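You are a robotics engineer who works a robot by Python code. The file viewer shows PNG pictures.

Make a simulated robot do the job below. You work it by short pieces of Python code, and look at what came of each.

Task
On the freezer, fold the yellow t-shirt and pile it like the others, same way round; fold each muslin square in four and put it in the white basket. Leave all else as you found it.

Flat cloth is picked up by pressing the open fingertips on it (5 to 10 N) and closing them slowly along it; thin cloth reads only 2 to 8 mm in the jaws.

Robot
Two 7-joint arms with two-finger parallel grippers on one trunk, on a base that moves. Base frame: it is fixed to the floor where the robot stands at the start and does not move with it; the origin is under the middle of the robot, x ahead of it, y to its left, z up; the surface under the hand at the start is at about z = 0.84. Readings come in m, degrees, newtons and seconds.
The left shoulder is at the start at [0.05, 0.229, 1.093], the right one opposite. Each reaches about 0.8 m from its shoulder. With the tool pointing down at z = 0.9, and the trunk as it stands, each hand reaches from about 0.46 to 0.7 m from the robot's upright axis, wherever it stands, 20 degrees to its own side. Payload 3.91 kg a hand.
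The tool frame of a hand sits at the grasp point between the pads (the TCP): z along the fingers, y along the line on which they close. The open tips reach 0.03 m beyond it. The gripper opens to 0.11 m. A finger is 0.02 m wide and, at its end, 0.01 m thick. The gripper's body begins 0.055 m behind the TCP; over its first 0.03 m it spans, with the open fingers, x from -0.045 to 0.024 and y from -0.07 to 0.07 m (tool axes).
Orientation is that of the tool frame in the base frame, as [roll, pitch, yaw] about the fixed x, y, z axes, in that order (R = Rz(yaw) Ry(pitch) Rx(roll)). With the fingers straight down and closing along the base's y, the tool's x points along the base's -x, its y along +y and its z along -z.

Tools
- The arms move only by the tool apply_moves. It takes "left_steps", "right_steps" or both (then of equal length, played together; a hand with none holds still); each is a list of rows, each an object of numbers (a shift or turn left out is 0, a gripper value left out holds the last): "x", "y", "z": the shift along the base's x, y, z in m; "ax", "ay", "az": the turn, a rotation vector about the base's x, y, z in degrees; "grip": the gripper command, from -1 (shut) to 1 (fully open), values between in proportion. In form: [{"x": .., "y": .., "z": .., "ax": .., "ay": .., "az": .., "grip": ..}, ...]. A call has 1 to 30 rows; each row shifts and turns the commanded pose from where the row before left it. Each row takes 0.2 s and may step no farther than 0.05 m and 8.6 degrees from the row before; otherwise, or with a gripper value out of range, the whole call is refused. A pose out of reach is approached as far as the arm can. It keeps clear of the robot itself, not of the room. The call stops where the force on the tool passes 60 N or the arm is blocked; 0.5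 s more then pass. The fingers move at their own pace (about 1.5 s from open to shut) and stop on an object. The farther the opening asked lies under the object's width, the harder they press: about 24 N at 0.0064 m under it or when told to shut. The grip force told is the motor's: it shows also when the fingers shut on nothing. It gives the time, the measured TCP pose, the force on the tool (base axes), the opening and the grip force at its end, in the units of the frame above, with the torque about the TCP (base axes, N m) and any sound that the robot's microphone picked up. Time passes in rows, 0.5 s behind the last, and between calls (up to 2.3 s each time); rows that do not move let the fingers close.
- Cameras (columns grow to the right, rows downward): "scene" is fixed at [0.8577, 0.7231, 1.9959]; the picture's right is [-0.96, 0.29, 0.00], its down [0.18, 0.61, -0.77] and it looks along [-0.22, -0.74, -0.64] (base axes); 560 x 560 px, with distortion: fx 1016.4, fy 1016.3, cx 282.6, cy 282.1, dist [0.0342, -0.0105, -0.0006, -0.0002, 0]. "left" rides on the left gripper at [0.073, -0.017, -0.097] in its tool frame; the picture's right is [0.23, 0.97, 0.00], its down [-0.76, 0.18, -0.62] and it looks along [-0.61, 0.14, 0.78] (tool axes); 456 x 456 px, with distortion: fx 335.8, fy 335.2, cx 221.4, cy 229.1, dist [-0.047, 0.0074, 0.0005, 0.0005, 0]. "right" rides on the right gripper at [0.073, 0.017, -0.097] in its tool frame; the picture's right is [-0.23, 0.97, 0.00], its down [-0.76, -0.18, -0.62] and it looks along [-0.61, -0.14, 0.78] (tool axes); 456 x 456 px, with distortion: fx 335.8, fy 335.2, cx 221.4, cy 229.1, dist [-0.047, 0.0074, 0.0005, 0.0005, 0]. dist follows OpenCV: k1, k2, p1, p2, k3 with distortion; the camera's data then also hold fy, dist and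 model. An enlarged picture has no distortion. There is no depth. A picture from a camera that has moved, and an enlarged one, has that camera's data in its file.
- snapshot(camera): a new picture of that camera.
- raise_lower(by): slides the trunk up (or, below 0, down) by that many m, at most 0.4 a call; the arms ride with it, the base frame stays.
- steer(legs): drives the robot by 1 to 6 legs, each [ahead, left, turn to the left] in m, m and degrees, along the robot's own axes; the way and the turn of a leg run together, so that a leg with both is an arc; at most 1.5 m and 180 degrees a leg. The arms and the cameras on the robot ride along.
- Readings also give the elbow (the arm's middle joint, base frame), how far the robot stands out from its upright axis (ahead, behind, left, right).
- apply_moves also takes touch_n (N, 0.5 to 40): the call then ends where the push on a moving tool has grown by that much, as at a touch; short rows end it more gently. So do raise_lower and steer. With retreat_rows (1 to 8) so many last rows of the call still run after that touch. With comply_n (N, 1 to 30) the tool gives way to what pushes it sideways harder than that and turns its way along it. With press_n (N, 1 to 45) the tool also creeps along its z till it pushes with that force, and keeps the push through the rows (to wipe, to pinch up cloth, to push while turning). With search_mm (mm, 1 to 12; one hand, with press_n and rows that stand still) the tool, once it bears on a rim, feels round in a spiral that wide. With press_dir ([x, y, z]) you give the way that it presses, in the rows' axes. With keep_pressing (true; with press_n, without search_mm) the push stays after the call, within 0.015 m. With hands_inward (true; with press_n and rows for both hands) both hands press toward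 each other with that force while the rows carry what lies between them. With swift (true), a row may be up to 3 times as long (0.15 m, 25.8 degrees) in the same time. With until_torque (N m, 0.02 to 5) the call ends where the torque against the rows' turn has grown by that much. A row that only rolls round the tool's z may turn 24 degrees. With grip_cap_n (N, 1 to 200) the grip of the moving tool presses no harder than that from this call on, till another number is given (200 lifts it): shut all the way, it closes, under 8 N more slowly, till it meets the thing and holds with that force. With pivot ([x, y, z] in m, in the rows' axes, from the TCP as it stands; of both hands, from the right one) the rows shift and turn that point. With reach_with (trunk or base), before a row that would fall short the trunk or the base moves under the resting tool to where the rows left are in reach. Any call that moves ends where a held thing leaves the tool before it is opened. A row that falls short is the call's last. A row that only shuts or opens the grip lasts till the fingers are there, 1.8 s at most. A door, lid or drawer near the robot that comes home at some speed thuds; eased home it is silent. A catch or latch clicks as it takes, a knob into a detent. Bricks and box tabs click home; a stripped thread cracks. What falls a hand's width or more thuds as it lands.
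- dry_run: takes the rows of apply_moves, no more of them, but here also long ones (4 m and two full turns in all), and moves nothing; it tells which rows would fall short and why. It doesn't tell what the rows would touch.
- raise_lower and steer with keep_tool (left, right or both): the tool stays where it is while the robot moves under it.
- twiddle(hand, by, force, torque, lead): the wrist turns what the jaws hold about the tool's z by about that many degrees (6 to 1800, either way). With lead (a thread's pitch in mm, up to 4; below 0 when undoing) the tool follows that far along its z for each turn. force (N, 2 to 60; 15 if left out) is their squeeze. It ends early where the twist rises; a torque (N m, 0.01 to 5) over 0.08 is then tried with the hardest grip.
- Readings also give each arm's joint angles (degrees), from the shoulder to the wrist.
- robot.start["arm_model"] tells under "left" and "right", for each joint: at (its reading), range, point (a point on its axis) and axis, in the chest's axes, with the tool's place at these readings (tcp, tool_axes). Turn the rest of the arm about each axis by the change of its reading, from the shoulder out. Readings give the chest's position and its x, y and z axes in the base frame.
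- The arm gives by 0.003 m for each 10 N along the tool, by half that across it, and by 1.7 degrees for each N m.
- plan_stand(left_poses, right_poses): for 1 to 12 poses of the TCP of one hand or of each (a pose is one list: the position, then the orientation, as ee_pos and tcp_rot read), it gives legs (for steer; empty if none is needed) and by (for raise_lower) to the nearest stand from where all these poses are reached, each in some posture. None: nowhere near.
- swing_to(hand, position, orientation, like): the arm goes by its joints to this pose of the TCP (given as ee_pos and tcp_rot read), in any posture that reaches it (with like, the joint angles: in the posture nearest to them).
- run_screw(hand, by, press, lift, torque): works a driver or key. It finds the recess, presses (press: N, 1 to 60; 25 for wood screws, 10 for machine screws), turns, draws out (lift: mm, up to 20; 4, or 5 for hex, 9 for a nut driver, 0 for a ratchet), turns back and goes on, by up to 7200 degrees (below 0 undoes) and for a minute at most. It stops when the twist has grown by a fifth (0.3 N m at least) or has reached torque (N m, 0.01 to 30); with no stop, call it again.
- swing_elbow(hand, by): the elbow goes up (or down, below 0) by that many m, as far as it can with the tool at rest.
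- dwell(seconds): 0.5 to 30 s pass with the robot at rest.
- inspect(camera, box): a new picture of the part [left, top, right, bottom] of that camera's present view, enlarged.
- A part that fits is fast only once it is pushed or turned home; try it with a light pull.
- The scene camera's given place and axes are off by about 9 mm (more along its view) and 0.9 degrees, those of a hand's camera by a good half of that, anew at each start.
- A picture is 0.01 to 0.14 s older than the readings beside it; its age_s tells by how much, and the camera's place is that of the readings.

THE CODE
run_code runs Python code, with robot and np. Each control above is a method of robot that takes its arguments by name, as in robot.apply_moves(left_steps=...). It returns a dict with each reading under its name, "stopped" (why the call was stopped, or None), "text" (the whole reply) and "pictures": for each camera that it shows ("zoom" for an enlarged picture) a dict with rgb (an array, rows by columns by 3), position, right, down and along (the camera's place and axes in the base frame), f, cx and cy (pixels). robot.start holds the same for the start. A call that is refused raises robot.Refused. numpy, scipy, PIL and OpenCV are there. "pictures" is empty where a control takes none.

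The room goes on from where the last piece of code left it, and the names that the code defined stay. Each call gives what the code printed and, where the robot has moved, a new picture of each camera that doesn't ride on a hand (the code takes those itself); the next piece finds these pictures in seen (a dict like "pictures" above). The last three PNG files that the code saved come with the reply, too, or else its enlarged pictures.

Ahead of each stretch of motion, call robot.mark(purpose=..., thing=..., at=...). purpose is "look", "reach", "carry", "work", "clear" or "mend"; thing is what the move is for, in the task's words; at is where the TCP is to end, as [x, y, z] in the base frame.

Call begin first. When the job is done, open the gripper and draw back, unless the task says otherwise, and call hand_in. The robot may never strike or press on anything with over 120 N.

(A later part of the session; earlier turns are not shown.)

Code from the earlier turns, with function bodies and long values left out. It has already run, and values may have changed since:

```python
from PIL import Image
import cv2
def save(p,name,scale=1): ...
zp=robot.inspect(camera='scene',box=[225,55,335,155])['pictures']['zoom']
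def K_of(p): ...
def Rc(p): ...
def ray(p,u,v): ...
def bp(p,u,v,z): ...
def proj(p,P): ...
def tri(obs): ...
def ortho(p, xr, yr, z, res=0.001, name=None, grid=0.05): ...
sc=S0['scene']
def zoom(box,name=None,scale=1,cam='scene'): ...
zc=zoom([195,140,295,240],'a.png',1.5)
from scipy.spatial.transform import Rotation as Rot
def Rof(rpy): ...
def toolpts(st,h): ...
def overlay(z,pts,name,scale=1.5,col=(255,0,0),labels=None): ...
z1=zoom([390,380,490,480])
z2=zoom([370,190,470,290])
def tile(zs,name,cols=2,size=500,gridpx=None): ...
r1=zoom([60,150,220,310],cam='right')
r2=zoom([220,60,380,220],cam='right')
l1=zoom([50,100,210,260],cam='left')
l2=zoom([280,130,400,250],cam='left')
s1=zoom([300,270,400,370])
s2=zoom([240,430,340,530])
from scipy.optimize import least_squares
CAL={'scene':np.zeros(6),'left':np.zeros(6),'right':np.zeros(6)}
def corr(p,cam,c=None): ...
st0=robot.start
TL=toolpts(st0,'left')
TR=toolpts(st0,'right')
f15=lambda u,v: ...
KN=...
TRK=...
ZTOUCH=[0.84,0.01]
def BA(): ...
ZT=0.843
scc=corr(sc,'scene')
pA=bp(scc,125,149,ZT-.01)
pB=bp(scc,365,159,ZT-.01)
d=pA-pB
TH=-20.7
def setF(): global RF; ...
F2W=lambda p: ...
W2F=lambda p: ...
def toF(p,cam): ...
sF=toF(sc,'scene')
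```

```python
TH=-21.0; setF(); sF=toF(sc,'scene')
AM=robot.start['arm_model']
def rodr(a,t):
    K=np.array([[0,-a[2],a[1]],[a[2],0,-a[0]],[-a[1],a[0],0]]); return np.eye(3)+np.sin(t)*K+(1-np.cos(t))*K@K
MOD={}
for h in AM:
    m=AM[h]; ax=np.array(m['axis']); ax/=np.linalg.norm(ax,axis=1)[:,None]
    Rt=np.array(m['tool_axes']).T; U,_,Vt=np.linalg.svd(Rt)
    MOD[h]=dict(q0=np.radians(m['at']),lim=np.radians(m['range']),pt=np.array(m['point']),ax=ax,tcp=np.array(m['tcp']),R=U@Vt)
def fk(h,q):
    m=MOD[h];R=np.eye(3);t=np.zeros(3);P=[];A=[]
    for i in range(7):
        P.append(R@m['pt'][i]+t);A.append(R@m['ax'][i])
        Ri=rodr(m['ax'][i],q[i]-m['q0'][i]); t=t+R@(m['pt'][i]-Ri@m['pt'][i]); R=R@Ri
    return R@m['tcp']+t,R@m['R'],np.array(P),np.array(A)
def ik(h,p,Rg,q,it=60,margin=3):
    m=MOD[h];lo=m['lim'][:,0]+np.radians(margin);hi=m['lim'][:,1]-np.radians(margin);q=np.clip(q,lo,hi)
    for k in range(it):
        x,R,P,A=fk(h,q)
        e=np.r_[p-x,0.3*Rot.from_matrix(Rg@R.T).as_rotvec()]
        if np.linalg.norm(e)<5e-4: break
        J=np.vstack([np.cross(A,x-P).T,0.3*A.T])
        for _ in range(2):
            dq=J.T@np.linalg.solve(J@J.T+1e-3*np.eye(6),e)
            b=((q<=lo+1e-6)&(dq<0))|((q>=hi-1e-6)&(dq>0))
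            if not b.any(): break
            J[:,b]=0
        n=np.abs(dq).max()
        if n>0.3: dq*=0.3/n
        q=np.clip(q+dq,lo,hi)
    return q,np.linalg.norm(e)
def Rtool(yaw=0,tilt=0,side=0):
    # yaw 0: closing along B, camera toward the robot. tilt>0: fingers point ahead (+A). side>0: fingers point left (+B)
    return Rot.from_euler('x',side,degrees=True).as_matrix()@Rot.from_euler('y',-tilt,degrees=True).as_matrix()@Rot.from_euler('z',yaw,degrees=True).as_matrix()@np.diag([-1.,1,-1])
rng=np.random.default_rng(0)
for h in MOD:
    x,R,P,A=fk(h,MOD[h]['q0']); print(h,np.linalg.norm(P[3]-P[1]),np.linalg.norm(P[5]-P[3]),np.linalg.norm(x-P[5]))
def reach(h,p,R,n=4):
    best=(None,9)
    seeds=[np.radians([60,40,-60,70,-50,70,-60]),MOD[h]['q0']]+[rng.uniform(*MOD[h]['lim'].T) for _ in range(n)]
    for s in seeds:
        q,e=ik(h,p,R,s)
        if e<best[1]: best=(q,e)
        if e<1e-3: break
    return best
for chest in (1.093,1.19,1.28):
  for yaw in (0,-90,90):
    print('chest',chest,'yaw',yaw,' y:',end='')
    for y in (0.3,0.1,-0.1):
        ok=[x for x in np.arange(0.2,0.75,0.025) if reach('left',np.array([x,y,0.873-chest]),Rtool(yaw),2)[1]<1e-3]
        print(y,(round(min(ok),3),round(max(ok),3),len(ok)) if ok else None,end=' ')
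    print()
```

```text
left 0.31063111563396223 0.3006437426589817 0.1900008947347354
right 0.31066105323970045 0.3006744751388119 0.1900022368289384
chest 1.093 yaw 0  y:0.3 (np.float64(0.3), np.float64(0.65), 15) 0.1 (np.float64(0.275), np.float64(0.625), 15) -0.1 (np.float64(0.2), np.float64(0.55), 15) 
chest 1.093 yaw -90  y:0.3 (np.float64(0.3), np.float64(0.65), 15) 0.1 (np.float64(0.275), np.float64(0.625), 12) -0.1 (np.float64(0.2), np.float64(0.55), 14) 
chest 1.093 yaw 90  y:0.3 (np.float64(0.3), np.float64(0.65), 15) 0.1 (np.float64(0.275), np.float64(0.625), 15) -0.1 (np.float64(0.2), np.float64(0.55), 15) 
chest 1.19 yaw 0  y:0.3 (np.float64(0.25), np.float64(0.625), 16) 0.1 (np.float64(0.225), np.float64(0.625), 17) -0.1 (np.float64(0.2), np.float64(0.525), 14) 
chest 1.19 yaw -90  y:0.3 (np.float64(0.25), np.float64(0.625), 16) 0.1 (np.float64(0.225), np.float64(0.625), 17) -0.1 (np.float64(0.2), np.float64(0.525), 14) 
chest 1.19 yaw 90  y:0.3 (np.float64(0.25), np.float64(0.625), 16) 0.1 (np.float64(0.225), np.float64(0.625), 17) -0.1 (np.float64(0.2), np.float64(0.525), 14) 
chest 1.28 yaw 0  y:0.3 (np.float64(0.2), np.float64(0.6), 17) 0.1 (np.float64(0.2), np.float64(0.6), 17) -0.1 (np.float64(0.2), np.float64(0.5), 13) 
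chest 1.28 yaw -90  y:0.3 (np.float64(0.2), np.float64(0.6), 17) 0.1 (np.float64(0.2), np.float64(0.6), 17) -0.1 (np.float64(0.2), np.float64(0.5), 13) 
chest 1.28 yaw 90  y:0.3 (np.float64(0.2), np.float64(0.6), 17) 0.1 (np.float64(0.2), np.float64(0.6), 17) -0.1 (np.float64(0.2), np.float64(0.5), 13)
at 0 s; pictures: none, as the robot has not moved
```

```python
import time
from scipy.spatial.transform import Slerp
from scipy.interpolate import PchipInterpolator
ST=dict(robot.start); GR={'left':.11,'right':.11}
def upd(r):
    for k,v in r.items():
        if k not in('pictures',): ST[k]=v
    return r
def cur(h): return W2F(ST[h+'_ee_pos']), RF.T@Rof(ST[h+'_tcp_rot'])
def tip(h):
    p,R=cur(h); return p+R[:,2]*0.03
def basepose():
    x,y,a=ST['robot x, y, heading']; p=W2F([x,y,0]); return np.array([p[0],p[1],a-TH])
def angles(R):
    z=R[:,2]; side=np.degrees(np.arctan2(z[1],-z[2])); tilt=np.degrees(np.arcsin(z[0]))
    Y=(Rot.from_euler('x',side,degrees=True).as_matrix()@Rot.from_euler('y',-tilt,degrees=True).as_matrix()).T@R@np.diag([-1.,1,-1])
    return np.array([np.degrees(np.arctan2(Y[1,0],Y[0,0])),tilt,side])
def show():
    print('t',ST['t'],'stopped',ST['stopped'],'base',basepose().round(3),'chest',ST['chest position'][2],'out',ST['stands out'])
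    for h in('left','right'):
        print(' ',h,'tip',tip(h).round(4),'ang',angles(cur(h)[1]).round(1),'F',W2F(ST[h+'_wrist_force']).round(1),'w',ST[h+'_gripper_width'],'gf',ST[h+'_gripper_force'],'q',ST[h+'_joint angles'],'el',W2F(ST[h+'_elbow']).round(2))
def mark(purpose,thing,at): robot.mark(purpose=purpose,thing=thing,at=[round(float(v),4) for v in F2W(at)])
def legto(A,B,hd,frm=None):
    b=basepose() if frm is None else frm; dth=hd-b[2]
    d=Rot.from_euler('z',-(b[2]+dth/2),degrees=True).apply([A-b[0],B-b[1],0])
    k=1 if abs(dth)<1e-6 else np.radians(dth/2)/np.sin(np.radians(dth/2))
    return [float(d[0]*k),float(d[1]*k),float(dth)]
def snap(cam='scene'):
    return robot.snapshot(camera=cam)['pictures'][cam]
def mosaic(xr,yr,z=None,res=0.0006,name='o.png',grid=0.05,n=2,cam='scene'):
    # sharp top view from enlarged pictures
    z=ZT if z is None else z
    p=toF(snap(cam),cam); N=p['rgb'].shape[0]
    uv=proj(p,[[x,y,z] for x in xr for y in yr]); lo=np.clip(uv.min(0)-4,0,N);hi=np.clip(uv.max(0)+4,0,N)
    s=max(hi-lo); s=int(min(N,max(s,40))); c=np.clip((lo+hi)/2,s/2,N-s/2)
    box=[c[0]-s/2,c[1]-s/2,c[0]+s/2,c[1]+s/2]
    zz=zoom(box,cam=cam); q=toF(zz,cam)
    im=ortho(q,xr,yr,z,res,name,grid)
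    return q,im
q,im=mosaic((0.44,0.98),(-0.8,-0.28),ZT+.004)
```

```text
at 0 s; pictures: o.png
```

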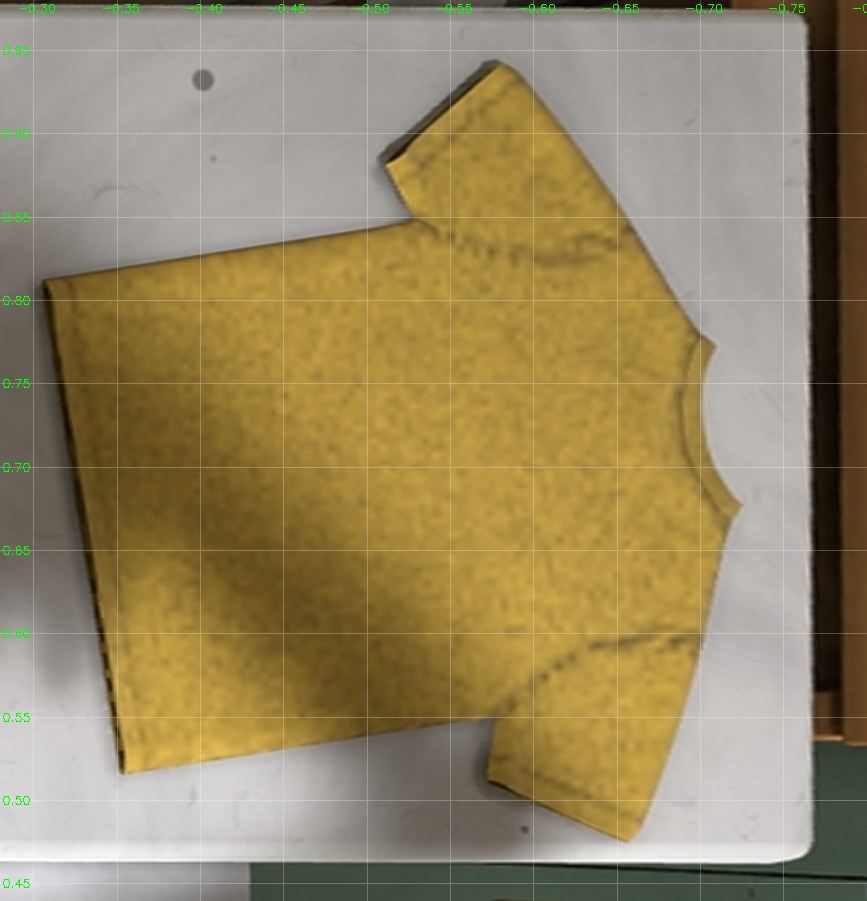

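```python
t0=time.time()
mark('reach','yellow t-shirt',[0.53,-0.38,0.95])
upd(robot.raise_lower(by=0.09))
leg=legto(0.05,-0.30,0); print(leg)
upd(robot.steer(legs=[leg])); show(); print(time.time()-t0)
```

```text
[-0.004498934638408654, -0.3047860925053597, -21.0]
t 5.1 stopped None base [ 0.049 -0.297  0.4  ] chest 1.1829 out [0.46, 0.3, 0.3, 0.6]
  left tip [ 0.4629 -0.346   1.1008] ang [ 0.  -0.1 -0.1] F [ 0.4  0.  -0.6] w 0.11 gf 0.1 q [116.6, 5.0, -97.0, 84.4, -63.1, 88.4, -102.9] el [ 0.38 -0.06  1.32]
  right tip [ 0.3529 -0.6701  1.092 ] ang [0.6 0.2 0.2] F [ 0.1  0.1 -0.2] w 0.11 gf 0.0 q [165.8, 88.1, -139.1, 125.0, -72.4, 110.1, -141.3] el [ 0.12 -0.83  1.2 ]
1.4374167919158936
at 5 s; pictures: scene
```

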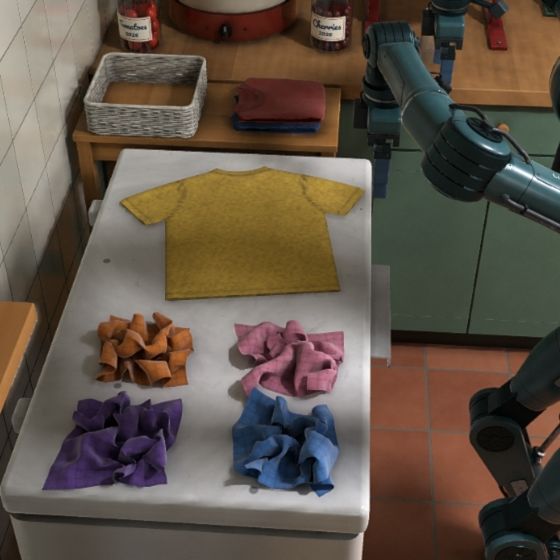

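```python
pl1=snap('left');pr1=snap('right');sc1=snap('scene')
save(pl1,'a.png',2);save(pr1,'b.png',2)
zoom([380,300,560,560],'c.png',1.5)
```

```text
at 5 s; pictures: a.png, b.png, c.png
```

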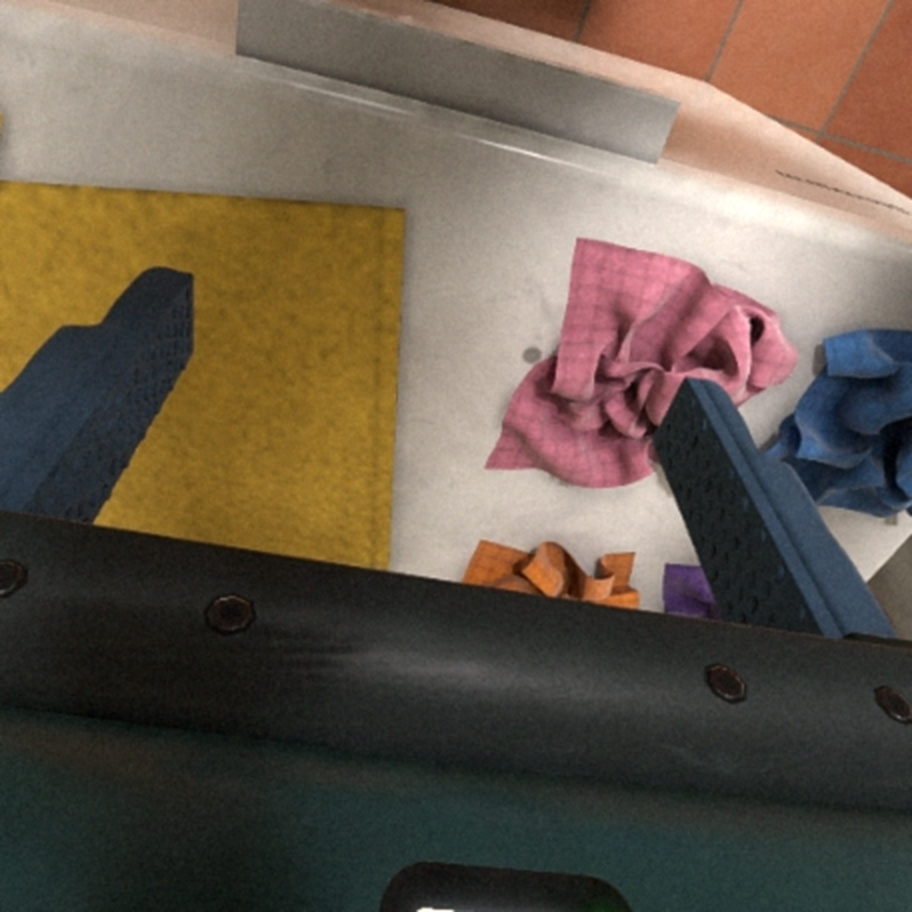

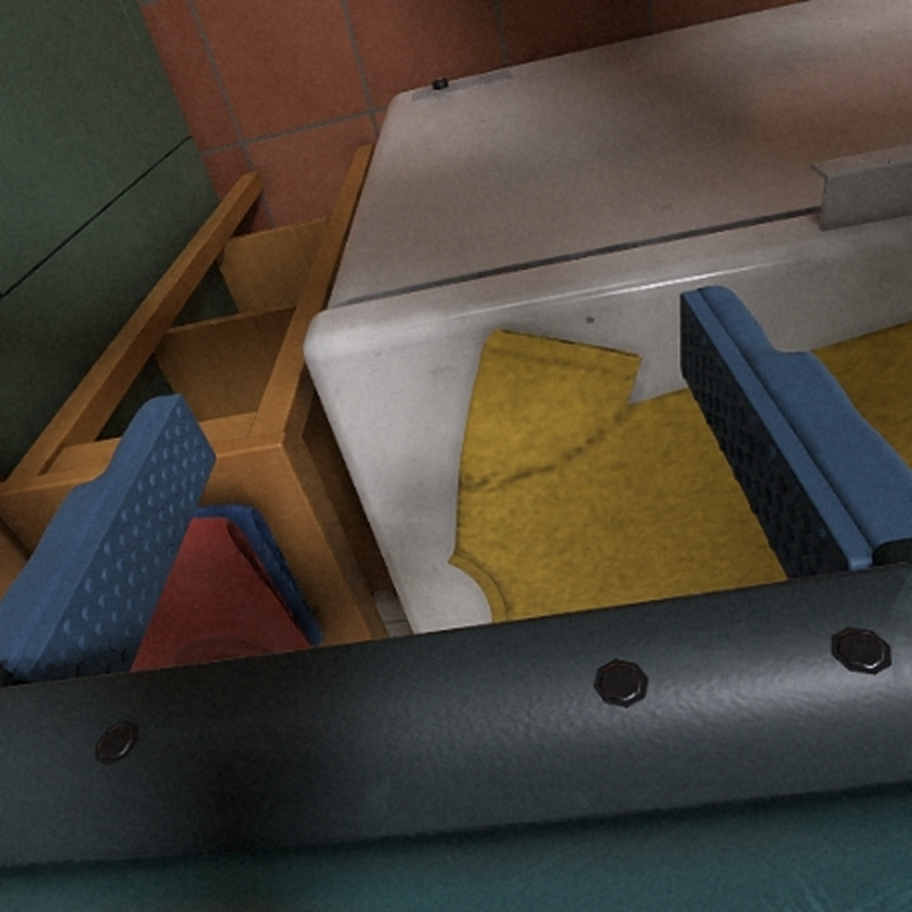

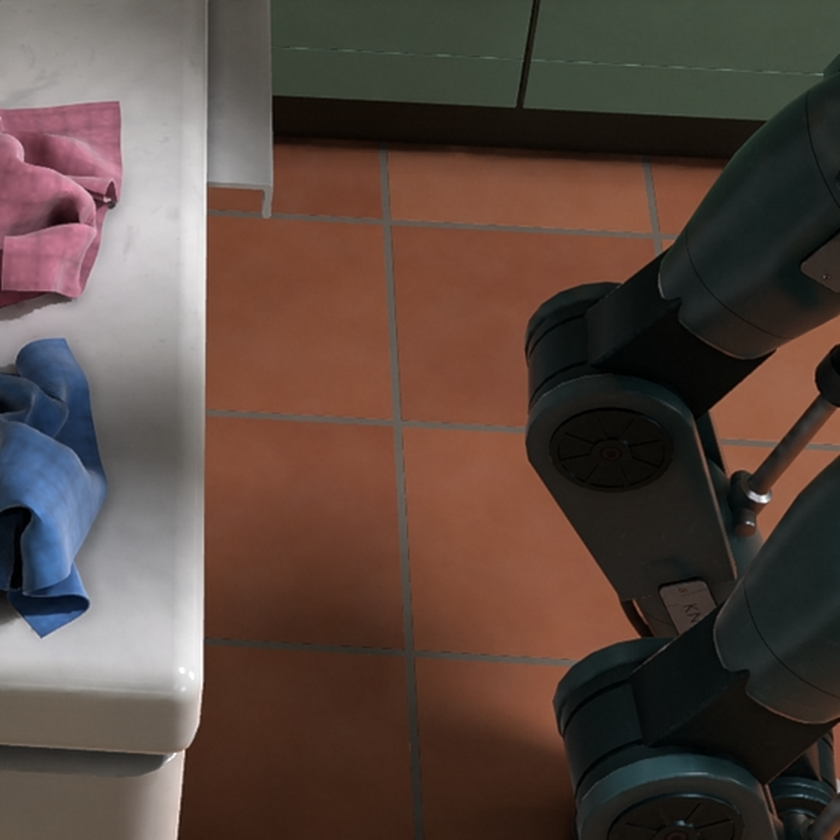

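```python
s3=zoom([290,130,390,230]); s4=zoom([150,290,250,390]); r3=zoom([210,140,350,280+10],cam='right'); r4=zoom([70,190,210,330],cam='right')
tile([s3,s4],'a.png',size=560); tile([r3,r4],'b.png',size=456)
```

```text
at 5 s; pictures: a.png, b.png
```

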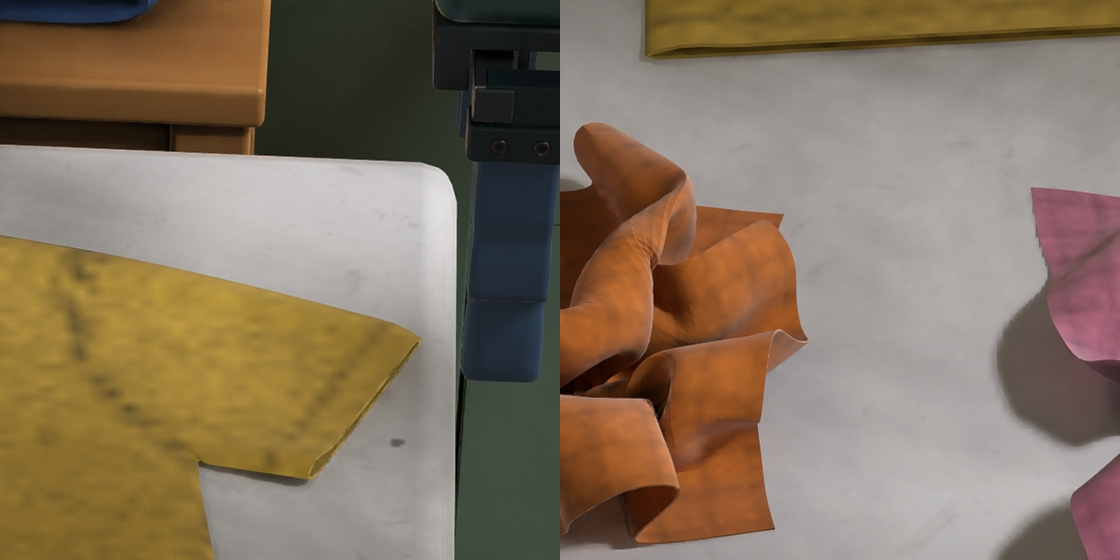

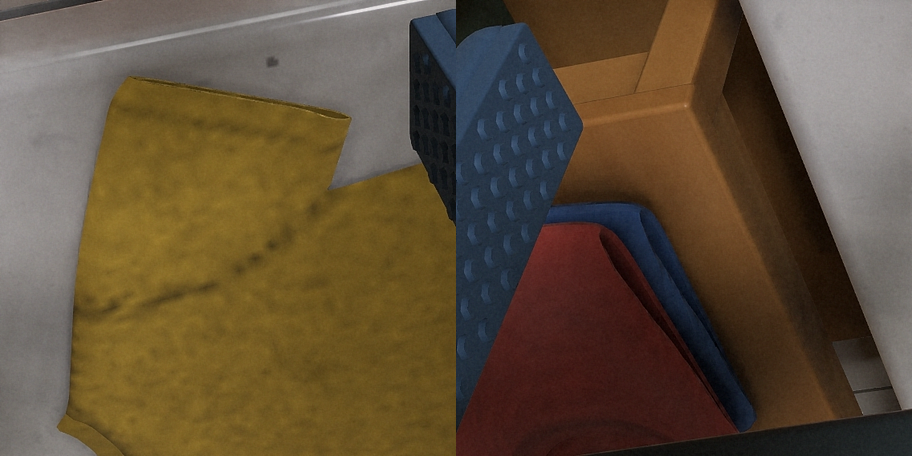

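```python
h2=lambda u,v:((u+.5)/2-.5,(v+.5)/2-.5)
TRK['ycorner']['obs'].append(('left',pl1,h2(404.5,210)))
TRK['pink1']['obs'].append(('left',pl1,h2(577,238)))
TRK['pink2']['obs']=[('right',r1,(337,428.5)),('scene',s4,(471,187.5)),('left',pl1,h2(486,468))]
TRK['or1']=dict(obs=[('scene',s4,(223.5,214.5)),('left',pl1,h2(481,540))],dz=.002)
TRK['or2']=dict(obs=[('scene',s4,(213.5,529)),('left',pl1,h2(634,552))],dz=.002)
TRK['sl1']=dict(obs=[('scene',s3,(420,339)),('right',r3,(130,76))],dz=.004)
TRK['sl2']=dict(obs=[('scene',s3,(308,478)),('right',r3,(351,118))],dz=.005)
TRK['arm']=dict(obs=[('scene',s3,(199,462)),('right',r3,(329,190))],dz=.004)
TRK['spot2']=dict(obs=[('scene',s3,(397,442)),('right',r3,(272,62))],dz=0.)
TRK['col']=dict(obs=[('scene',zc,f15(582,218)),('right',r3,(57,428))],dz=.005)
TRK['tab']=dict(obs=[('scene',s3,(262,91)),('right',r4,(232,108))],dz=None)
s=BA()
for n in TRK: print(n,W2F(TRK[n]['X']).round(4))
print('red fold corner',W2F(tri([(corr(zp,'scene'),*f15(735,520)),(corr(r4,'right'),146,231)])[0]))
print('blue fold corner',W2F(tri([(corr(zp,'scene'),*f15(697,605)),(corr(r4,'right'),184,209)])[0]))
```

```text
scene [ 4.5  1.4 -0. ] [ 0.58 -0.71  0.04]
left [-0.9  0.4 -4.3] [ 0.17 -0.24 -0.14]
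right [ 3.4 -4.2 -2.7] [ 0.01 -0.02  0.13]
ztop 0.84238994272433 cost 12.543063888056206 n 163
ycorner [ 0.3539 -0.5154  0.8464] [np.float64(2.1), np.float64(0.1), np.float64(1.8)]
pink1 [ 0.3836 -0.4189  0.8448] [np.float64(1.8), np.float64(0.3), np.float64(0.8)]
pink2 [ 0.5513 -0.4893  0.8444] [np.float64(2.0), np.float64(0.4), np.float64(1.1)]
handle [ 0.3223 -0.3565  0.8032] [np.float64(0.9), np.float64(0.1)]
blue [ 0.531  -0.109   0.8444] [np.float64(0.3), np.float64(0.0)]
spot1 [ 0.6154 -0.1489  0.8428] [np.float64(1.0), np.float64(0.2)]
or1 [ 0.6247 -0.5     0.8443] [np.float64(0.1), np.float64(0.8)]
or2 [ 0.657  -0.375   0.8443] [np.float64(0.1), np.float64(0.7)]
sl1 [ 0.2064 -0.785   0.8464] [np.float64(0.1), np.float64(0.3)]
sl2 [ 0.2727 -0.7174  0.8479] [np.float64(0.2), np.float64(0.9)]
arm [ 0.3039 -0.7392  0.8461] [np.float64(0.1), np.float64(0.5)]
spot2 [ 0.2339 -0.7344  0.8429] [np.float64(0.2), np.float64(0.9)]
col [ 0.3703 -0.925   0.846 ] [np.float64(0.5), np.float64(3.0)]
tab [ 0.2032 -0.9589  0.8413] [np.float64(0.3), np.float64(1.7)]
[np.float64(2.2), np.float64(3.1), np.float64(2.5), np.float64(2.3), np.float64(1.9), np.float64(0.4), np.float64(0.7), np.float64(0.6), np.float64(0.4), np.float64(0.5), np.float64(0.5), np.float64(0.4), np.float64(0.4)]
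ycorner [ 0.5151 -0.3543  0.8464]
pink1 [ 0.5082 -0.2536  0.8448]
pink2 [ 0.6901 -0.2592  0.8444]
handle [ 0.4287 -0.2173  0.8032]
blue [0.5348 0.0885 0.8444]
spot1 [0.6279 0.0816 0.8428]
or1 [ 0.7624 -0.2429  0.8443]
or2 [ 0.7478 -0.1146  0.8443]
sl1 [ 0.474  -0.6589  0.8464]
sl2 [ 0.5117 -0.5721  0.8479]
arm [ 0.5487 -0.5812  0.8461]
spot2 [ 0.4815 -0.6018  0.8429]
col [ 0.6772 -0.7308  0.846 ]
tab [ 0.5334 -0.8223  0.8413]
red fold corner [ 0.56799447 -0.86945281  0.87730176]
blue fold corner [ 0.57743711 -0.86071674  0.85516586]
at 5 s; pictures: none, as the robot has not moved
```

```python
ZT=0.8425
YAW={'left':0.,'right':0.}
def kf_now(h):
    p,R=cur(h); a=angles(R); a[0]+=360*np.round((YAW[h]-a[0])/360)
    return np.r_[p+R[:,2]*.03,a,GR[h]]
def kf2pose(k):
    R=Rtool(k[3],k[4],k[5]); return k[:3]-R[:,2]*.03,R
def plan(L=None,R=None,v=.04,w=7.8,n=None,start=None,ease=True,og=.02):
    K={h:np.array([kf_now(h) if start is None else start[h]]+[np.array(k,float) for k in ks]) for h,ks in(('left',L),('right',R)) if ks is not None}
    m=len(next(iter(K.values())))
    seg=np.full(m-1,.3)
    for h,k in K.items():
        for i in range(m-1):
            p0,R0=kf2pose(k[i]);p1,R1=kf2pose(k[i+1])
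            ang=max(np.degrees(Rot.from_matrix(R1@R0.T).magnitude()),abs(k[i+1,3]-k[i,3]))
            seg[i]=max(seg[i],np.linalg.norm(p1-p0)/v,ang/w,abs(k[i+1,6]-k[i,6])/og)
    s=np.r_[0,np.cumsum(seg)]
    N=n or int(np.ceil(s[-1]))+(1 if ease and s[-1]>2 else 0)
    while True:
        wt=np.ones(N)
        if ease and N>2: wt[0]=.6;wt[-1]=.5
        t=np.r_[0,np.cumsum(wt)]/wt.sum()*s[-1]
        out={};ok=True;ks={}
        for h,k in K.items():
            kk=PchipInterpolator(s,k)(t) if m>2 else k[0]+np.outer(t/s[-1],k[1]-k[0])
            P=[kf2pose(x) for x in kk];rows=[]
            for i in range(N):
                d=F2W(P[i+1][0]-P[i][0]);rv=F2W(np.degrees(Rot.from_matrix(P[i+1][1]@P[i][1].T).as_rotvec()))
                if np.linalg.norm(d)>.0495 or np.linalg.norm(rv)>8.5: ok=False
                rows.append(dict(x=float(d[0]),y=float(d[1]),z=float(d[2]),ax=float(rv[0]),ay=float(rv[1]),az=float(rv[2]),grip=float(np.clip(kk[i+1,6]/.055-1,-1,1))))
            out[h+'_steps']=rows;ks[h]=kk
        if ok: return out,ks
        N+=1
def dry(L=None,R=None,**kw):
    out,ks=plan(L,R,**kw); N=len(next(iter(out.values())))
    if N>30: out,ks=plan(L,R,n=30,**{k:v for k,v in kw.items() if k!='n'}) if False else (out,ks)
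    if N>30:
        o2={}
        for h,kk in ks.items():
            idx=np.unique(np.round(np.linspace(0,N,31)).astype(int));P=[kf2pose(x) for x in kk[idx]];rows=[]
            for i in range(len(P)-1):
                d=F2W(P[i+1][0]-P[i][0]);rv=F2W(np.degrees(Rot.from_matrix(P[i+1][1]@P[i][1].T).as_rotvec()))
                rows.append(dict(x=float(d[0]),y=float(d[1]),z=float(d[2]),ax=float(rv[0]),ay=float(rv[1]),az=float(rv[2])))
            o2[h+'_steps']=rows
        out=o2
    r=robot.dry_run(**out); print('N',N,r['text']); return r
def go(L=None,R=None,v=.04,w=7.8,n=None,ease=True,og=.02,hold=0,start=None,quiet=False,**kw):
    out,ks=plan(L,R,v,w,n,start,ease,og)
    for k in out: out[k]+= [dict(grip=out[k][-1]['grip']) for _ in range(hold)]
    N=len(next(iter(out.values()))); parts=int(np.ceil(N/30)); b=np.round(np.linspace(0,N,parts+1)).astype(int)
    for i in range(parts):
        r=upd(robot.apply_moves(**{k:v_[b[i]:b[i+1]] for k,v_ in out.items()},**kw))
        for h in ks:
            j=min(b[i+1],len(ks[h])-1); YAW[h]=ks[h][j,3]; GR[h]=ks[h][j,6]
        if r['stopped']: print('STOP',r['text'][:600]); break
    if not quiet: show()
    for h in ks:
        e=np.linalg.norm(tip(h)-ks[h][-1,:3])
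        if e>.005 and not kw: print('!!',h,'off by',round(e,4),r['text'][:400])
    return r
upd(robot.steer(legs=[legto(0.11,-0.51,0)])); show()
# shirt frame
HN=np.array([.515,-.354]);HF=np.array([.812,-.307]);HC=(HN+HF)/2
Wv=(HF-HN)/np.linalg.norm(HF-HN);Uv=np.array([Wv[1],-Wv[0]]); SY=np.degrees(np.arctan2(Wv[1],Wv[0]))
sh=lambda w,u:HC+w*Wv+u*Uv
for n in('sl1','sl2','arm','col'):
    d=W2F(TRK[n]['X'])[:2]-HC; print(n,round(d@Wv,3),round(d@Uv,3))
print(SY,sh(-.139,.036),sh(-.192,.293))
gl=sh(-.139,.036);gr=sh(-.190,.290)
dry([[gl[0]-.02,gl[1],ZT+.07,180+SY,20,0,.045]],[[*gr,ZT+.07,-90+SY,0,0,.042]])
```

```text
t 7.9 stopped None base [ 0.111 -0.508  0.   ] chest 1.183 out [0.46, 0.3, 0.3, 0.6]
  left tip [ 0.5229 -0.5632  1.1008] ang [-0.4 -0.1 -0.1] F [ 0.   0.2 -0.3] w 0.11 gf 0.0 q [116.6, 5.0, -97.0, 84.4, -63.1, 88.4, -102.9] el [ 0.44 -0.27  1.32]
  right tip [ 0.411  -0.886   1.0921] ang [0.3 0.2 0.2] F [ 0.  -0.3 -0.2] w 0.11 gf 0.0 q [165.8, 88.1, -139.1, 125.0, -72.4, 110.1, -141.3] el [ 0.18 -1.05  1.2 ]
sl1 -0.238 0.295
sl2 -0.188 0.215
arm -0.153 0.23
col -0.049 0.398
8.992438432748937 [ 0.5318354 -0.3877838] [ 0.51965698 -0.64990912]
N 26 every row is in reach
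at 8 s; pictures: scene
```

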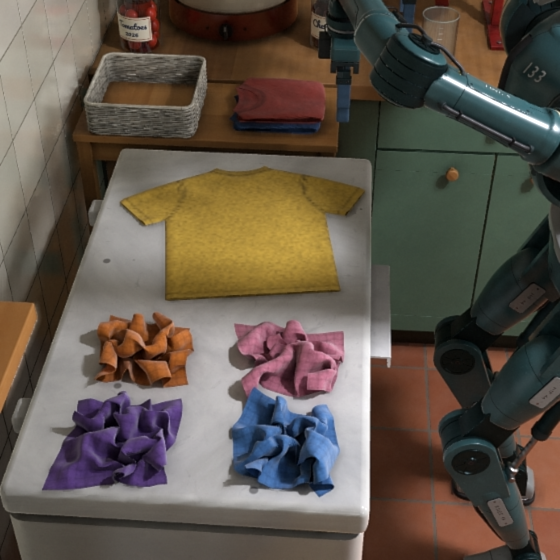

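```python
pr2=snap('right');pl2=snap('left')
gl=sh(-.139,.034);gr=sh(-.192,.290)
Ls=[[gl[0]-.012,gl[1],ZT+.045,180+SY,20,0,.044]];Rs=[[*gr,ZT+.045,-90+SY,0,0,.042]]
Ac=.61
dry(Ls+[[*gl,ZT,180+SY,20,0,.044],[Ac-.139,-.383,ZT+.02,180,20,0,0],[Ac-.085,-.383,ZT+.05,180,-10,0,0],[Ac-.034,-.383,ZT+.015,180,-35,0,0]],
    Rs+[[*gr,ZT,-90+SY,0,0,.042],[Ac-.171,-.618,ZT+.02,-90,0,0,0],[Ac-.085,-.618,ZT+.08,-90,-12,0,0],[Ac-.0,-.618,ZT+.015,-90,-25,0,0]])
mark('reach','yellow t-shirt',[*gl,ZT+.03])
t0=time.time();r=go(Ls,Rs);print(time.time()-t0)
def hv(name='h.png',hs=('left','right'),size=560):
    P=[snap(h) for h in hs]; tile(P,name,cols=len(hs),size=size); return P
pl3,pr3=hv()
save(pr2,'a.png',1.5)
```

```text
N 62 every row is in reach
t 13.5 stopped None base [ 0.111 -0.508  0.   ] chest 1.1843 out [0.47, 0.3, 0.45, 0.46]
  left tip [ 0.5192 -0.3851  0.8878] ang [-171.1   19.9    0. ] F [ 0.4 -0.1 -0.4] w 0.045 gf 0.1 q [106.1, 32.6, -126.7, 125.8, -117.8, 61.7, 110.4] el [ 0.42 -0.13  1.25]
  right tip [ 0.5183 -0.6478  0.8858] ang [-81.  -0.  -0.] F [-0.1 -0.1 -0.5] w 0.0432 gf 0.0 q [105.3, 33.7, -123.7, 111.5, -86.5, 62.3, -25.9] el [ 0.42 -0.9   1.24]
2.4755027294158936
at 13 s; pictures: scene, h.png, a.png
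```

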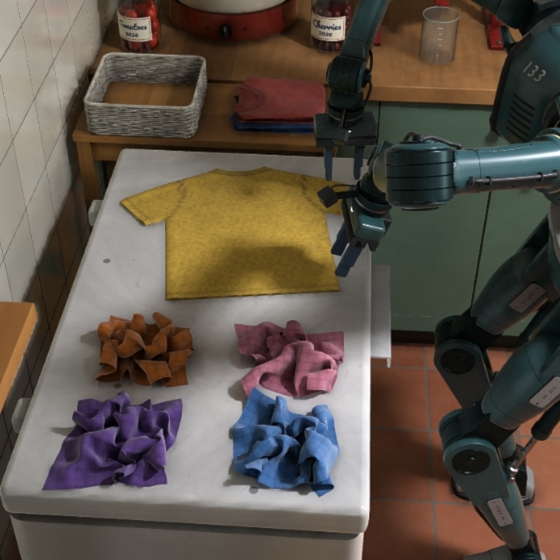

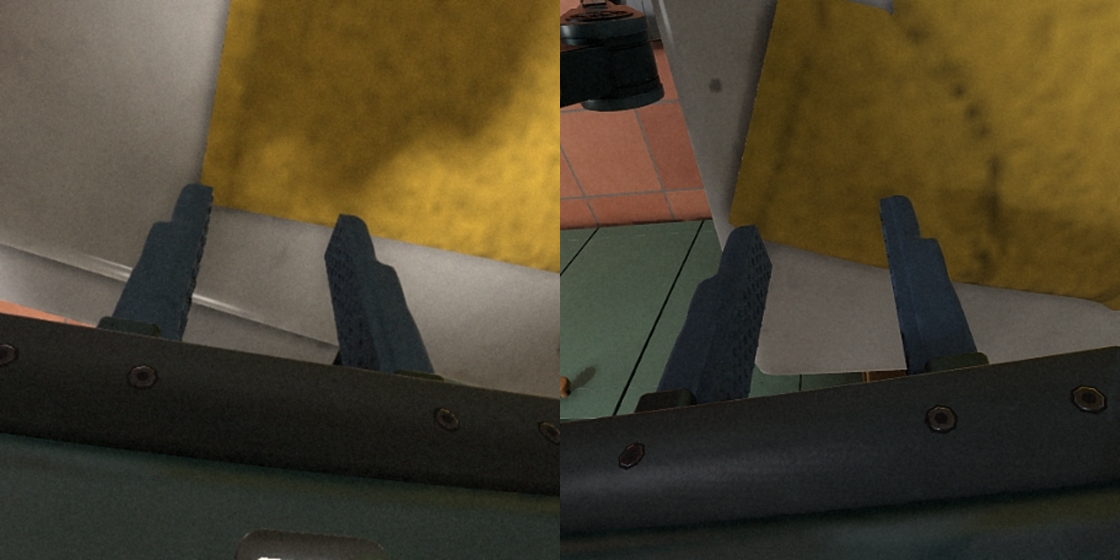

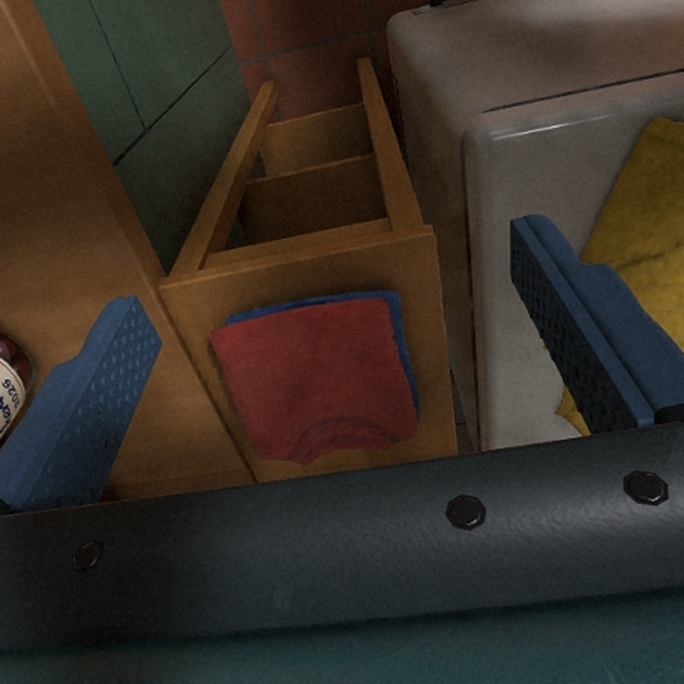

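```python
def foot(k):
    p,R=kf2pose(np.array(k,float)); out=[]
    for s in(1,-1):
        out.append([(p+R@np.array([x,s*(k[6]/2+y),.03]))[:2] for x,y in((-.01,0),(.01,0),(.01,.01),(-.01,.01))])
    return out
def topv(p,cam,c,half=.08,z=None,res=.0003,ks=(),pts=(),grid=.02):
    z=ZT+.003 if z is None else z
    xr=(c[0]-half,c[0]+half);yr=(c[1]-half,c[1]+half)
    im=ortho(toF(p,cam),xr,yr,z,res,None,grid)
    px=lambda P:(int(round((yr[1]-P[1])/res)),int(round((xr[1]-P[0])/res)))
    for k in ks:
        for poly in foot(k): cv2.polylines(im,[np.array([px(P) for P in poly])],True,(255,0,0),1)
    for P in pts: cv2.circle(im,px(P),3,(0,255,255),-1)
    return im
kl=[*gl,ZT,180+SY,20,0,.044];kr=[*gr,ZT,-90+SY,0,0,.042]
tile([topv(pl3,'left',gl,ks=[kl],pts=[HN]),topv(pr3,'right',gr,ks=[kr],pts=[(.474,-.659),(.5117,-.572)])],'a.png',size=533)
```

```text
at 13 s; pictures: a.png
```

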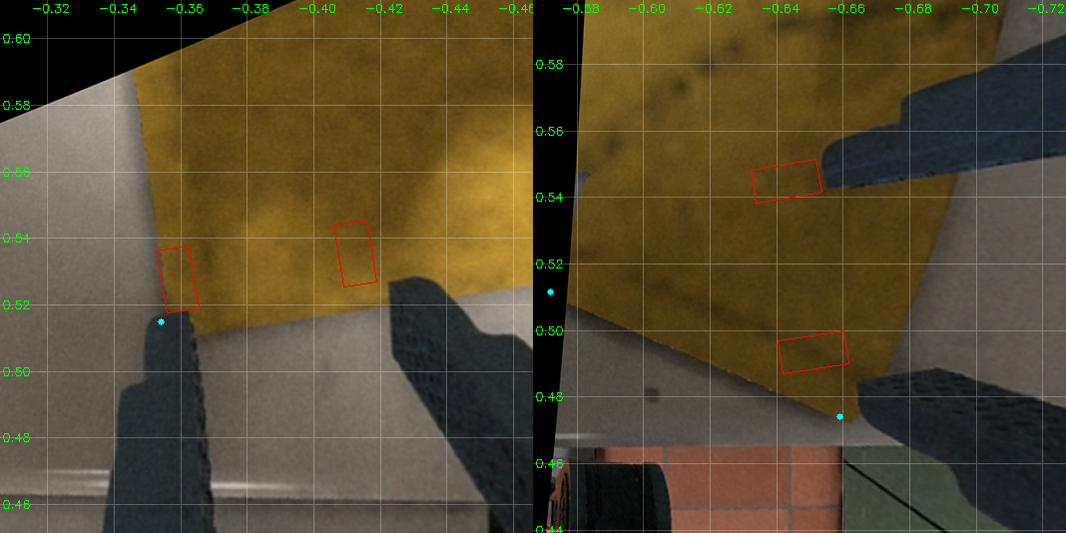

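```python
gl=gl+[0,-.004]
mark('reach','yellow t-shirt',[*gl,ZT+.03])
r=go([[*gl,ZT+.013,180+SY,20,0,.044]],[[*gr,ZT+.010,-90+SY,0,0,.042]],v=.02)
def still(h,n): return [dict(grip=GR[h]/.055-1) for _ in range(n)]
r=upd(robot.apply_moves(left_steps=still('left',4),right_steps=still('right',4),press_n=7,press_dir=[0,0,-1]));print(r['text']);show()
hv()
```

```text
t 14.4 stopped None base [ 0.111 -0.508  0.   ] chest 1.1821 out [0.47, 0.3, 0.45, 0.45]
  left tip [ 0.531  -0.3905  0.8559] ang [-171.1   19.9    0. ] F [0.3 0.1 0.9] w 0.045 gf 0.0 q [100.4, 30.8, -126.4, 120.8, -121.5, 60.8, 110.2] el [ 0.43 -0.14  1.22]
  right tip [ 0.5195 -0.647   0.8526] ang [-80.9  -0.   -0. ] F [-0.2 -0.5 -0.2] w 0.0432 gf 0.1 q [101.4, 32.3, -125.1, 109.3, -90.0, 59.7, -25.1] el [ 0.43 -0.89  1.22]
t: 15.6
left_ee_pos: [0.3459, -0.5514, 0.8835]
left_tcp_rot: [177.0, -20.2, -11.7]
left_wrist_force: [0.2, -0.8, 6.1]
left_mean force: [0.2, 0.23, 5.23]
left_moment: [0.24, -0.09, 0.03]
left_gripper_width: 0.0437
left_gripper_force: 0.0
left_joint angles: [100.2, 30.6, -126.5, 120.8, -122.3, 61.2, 110.6]
left_elbow: [0.3571, -0.2838, 1.219]
right_ee_pos: [0.2532, -0.7902, 0.8781]
right_tcp_rot: [179.9, 0.0, 78.1]
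right_wrist_force: [-0.9, 0.4, 8.7]
right_mean force: [-0.35, -0.06, 4.14]
right_moment: [0.05, 0.07, -0.02]
right_gripper_width: 0.0403
right_gripper_force: 0.1
right_joint angles: [100.7, 32.1, -125.2, 108.9, -90.7, 59.2, -25.0]
right_elbow: [0.0828, -0.985, 1.221]
left joints allow a turn about the tool's z of: [290.0, -120.0]
right joints allow a turn about the tool's z of: [190.0, -140.0]
trunk travel left (down, up): [-0.403, 0.1]
robot x, y, heading: [-0.0786, -0.5145, -21.0]
stands out: [0.47, 0.3, 0.44, 0.45]
chest position: [-0.0789, -0.5151, 1.1825]
chest axes: [[0.9331, -0.3597, 0.0011], [0.3597, 0.9331, -0.0001], [-0.001, 0.0005, 1.0]]
t 15.6 stopped None base [ 0.111 -0.508  0.   ] chest 1.1825 out [0.47, 0.3, 0.44, 0.45]
  left tip [ 0.531  -0.3907  0.8554] ang [-171.2   20.4    0.2] F [ 0.5 -0.7  6.1] w 0.0437 gf 0.0 q [100.2, 30.6, -126.5, 120.8, -122.3, 61.2, 110.6] el [ 0.44 -0.14  1.22]
  right tip [ 0.5196 -0.647   0.8481] ang [-80.9   0.1   0. ] F [-1.   0.1  8.7] w 0.0403 gf 0.1 q [100.7, 32.1, -125.2, 108.9, -90.7, 59.2, -25.0] el [ 0.43 -0.89  1.22]
at 16 s; pictures: scene, h.png
```

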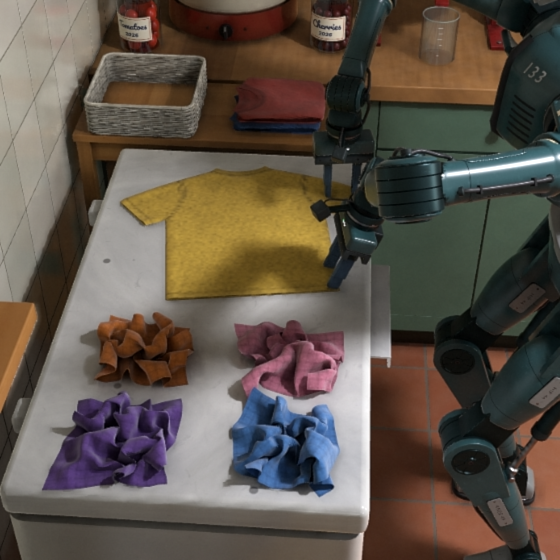

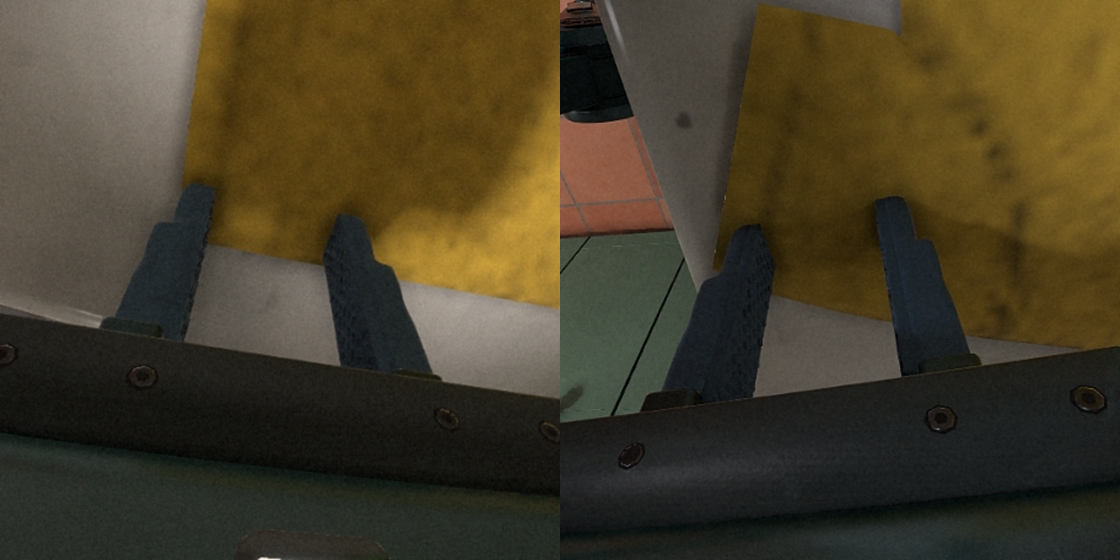

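```python
def pinch(shift,n=6,press=7,pdir=(0,0,-1),pre=0,**kw):
    # shift: {hand: (dA,dB)} travel of the TCP while the fingers close
    out={}
    for h,d in shift.items():
        o=GR[h]; dw=F2W([d[0],d[1],0])/n
        out[h+'_steps']=still(h,pre)+[dict(x=float(dw[0]),y=float(dw[1]),grip=float(o*(1-(i+1)/n)/.055-1)) for i in range(n)]+[dict(grip=-1)]*2
        GR[h]=0.
    r=upd(robot.apply_moves(**out,press_n=press,press_dir=[float(x) for x in F2W(pdir)],**kw)); show()
    if r['stopped']: print(r['text'])
    return r
mark('work','yellow t-shirt',[*gl,ZT+.03])
t0=time.time();r=pinch({'left':Uv*.019,'right':Wv*.017});print(time.time()-t0)
hv()
```

```text
t 17.5 stopped None base [ 0.111 -0.508  0.   ] chest 1.1824 out [0.48, 0.3, 0.43, 0.44]
  left tip [ 0.5337 -0.4088  0.8543] ang [-171.    20.5    0.2] F [-0.2  2.   6.6] w 0.0032 gf 23.5 q [99.0, 27.4, -124.7, 118.8, -121.4, 62.3, 111.8] el [ 0.44 -0.15  1.22]
  right tip [ 0.5361 -0.6446  0.8482] ang [-81.    0.1   0.3] F [-1.4  0.1  6.8] w 0.0034 gf 23.8 q [99.8, 31.1, -124.2, 105.0, -88.8, 59.6, -28.1] el [ 0.43 -0.88  1.22]
5.273890256881714
at 18 s; pictures: scene, h.png
```

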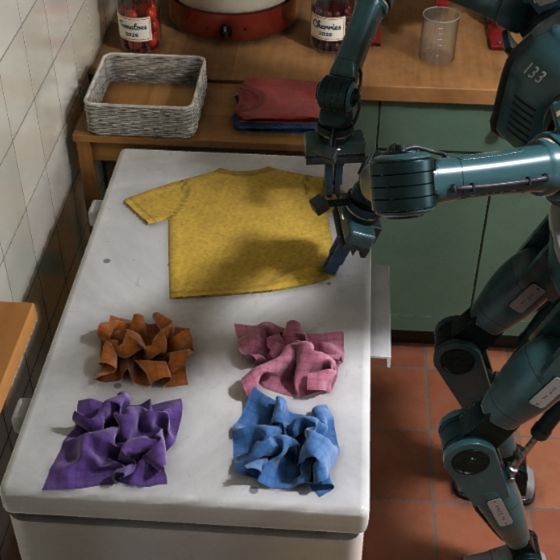

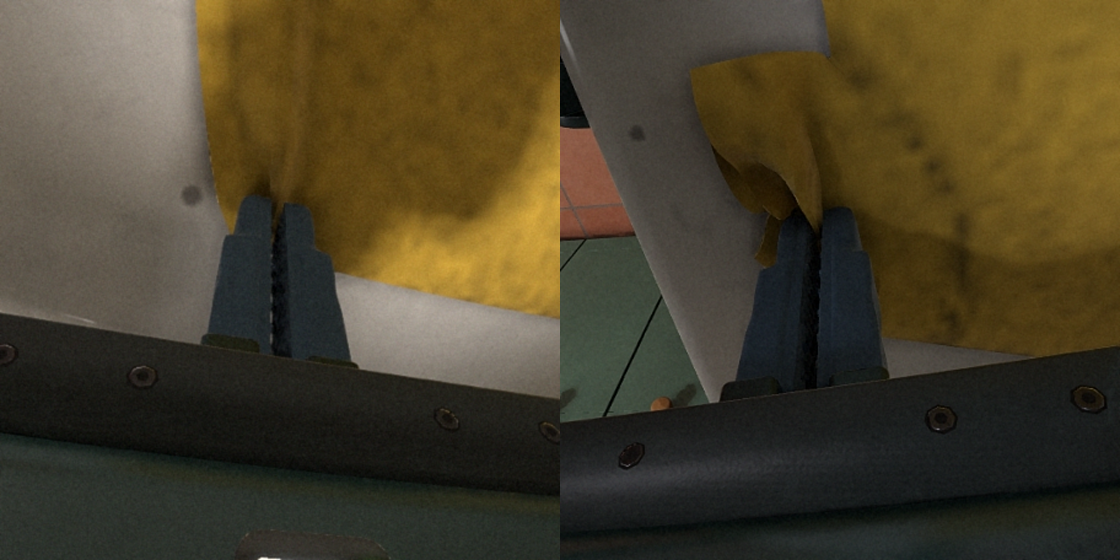

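```python
mark('work','yellow t-shirt',[Ac-.139,-.387,ZT+.06])
r=go([[.525,-.405,ZT+.026,188,20,0,0],[Ac-.136,-.387,ZT+.028,180,20,0,0]],[[.524,-.641,ZT+.022,-82,0,0,0],[Ac-.168,-.620,ZT+.024,-90,0,0,0]],v=.016)
hv()
q,im=mosaic((0.40,0.94),(-0.8,-0.28),ZT+.004)
```

```text
t 19.5 stopped None base [ 0.111 -0.508  0.   ] chest 1.1829 out [0.41, 0.3, 0.45, 0.44]
  left tip [ 0.4744 -0.3875  0.8678] ang [-179.8   19.5   -0.4] F [ 0.1  0.  -0.4] w 0.0032 gf 24.1 q [102.1, 32.2, -127.7, 132.5, -125.5, 65.3, 110.9] el [ 0.43 -0.13  1.23]
  right tip [ 0.4426 -0.62    0.8631] ang [-89.8   0.   -0.4] F [ 0.1 -0.2 -0.1] w 0.0034 gf 23.9 q [102.2, 30.3, -124.2, 124.1, -97.0, 61.4, 2.1] el [ 0.43 -0.88  1.23]
at 20 s; pictures: scene, h.png, o.png
```

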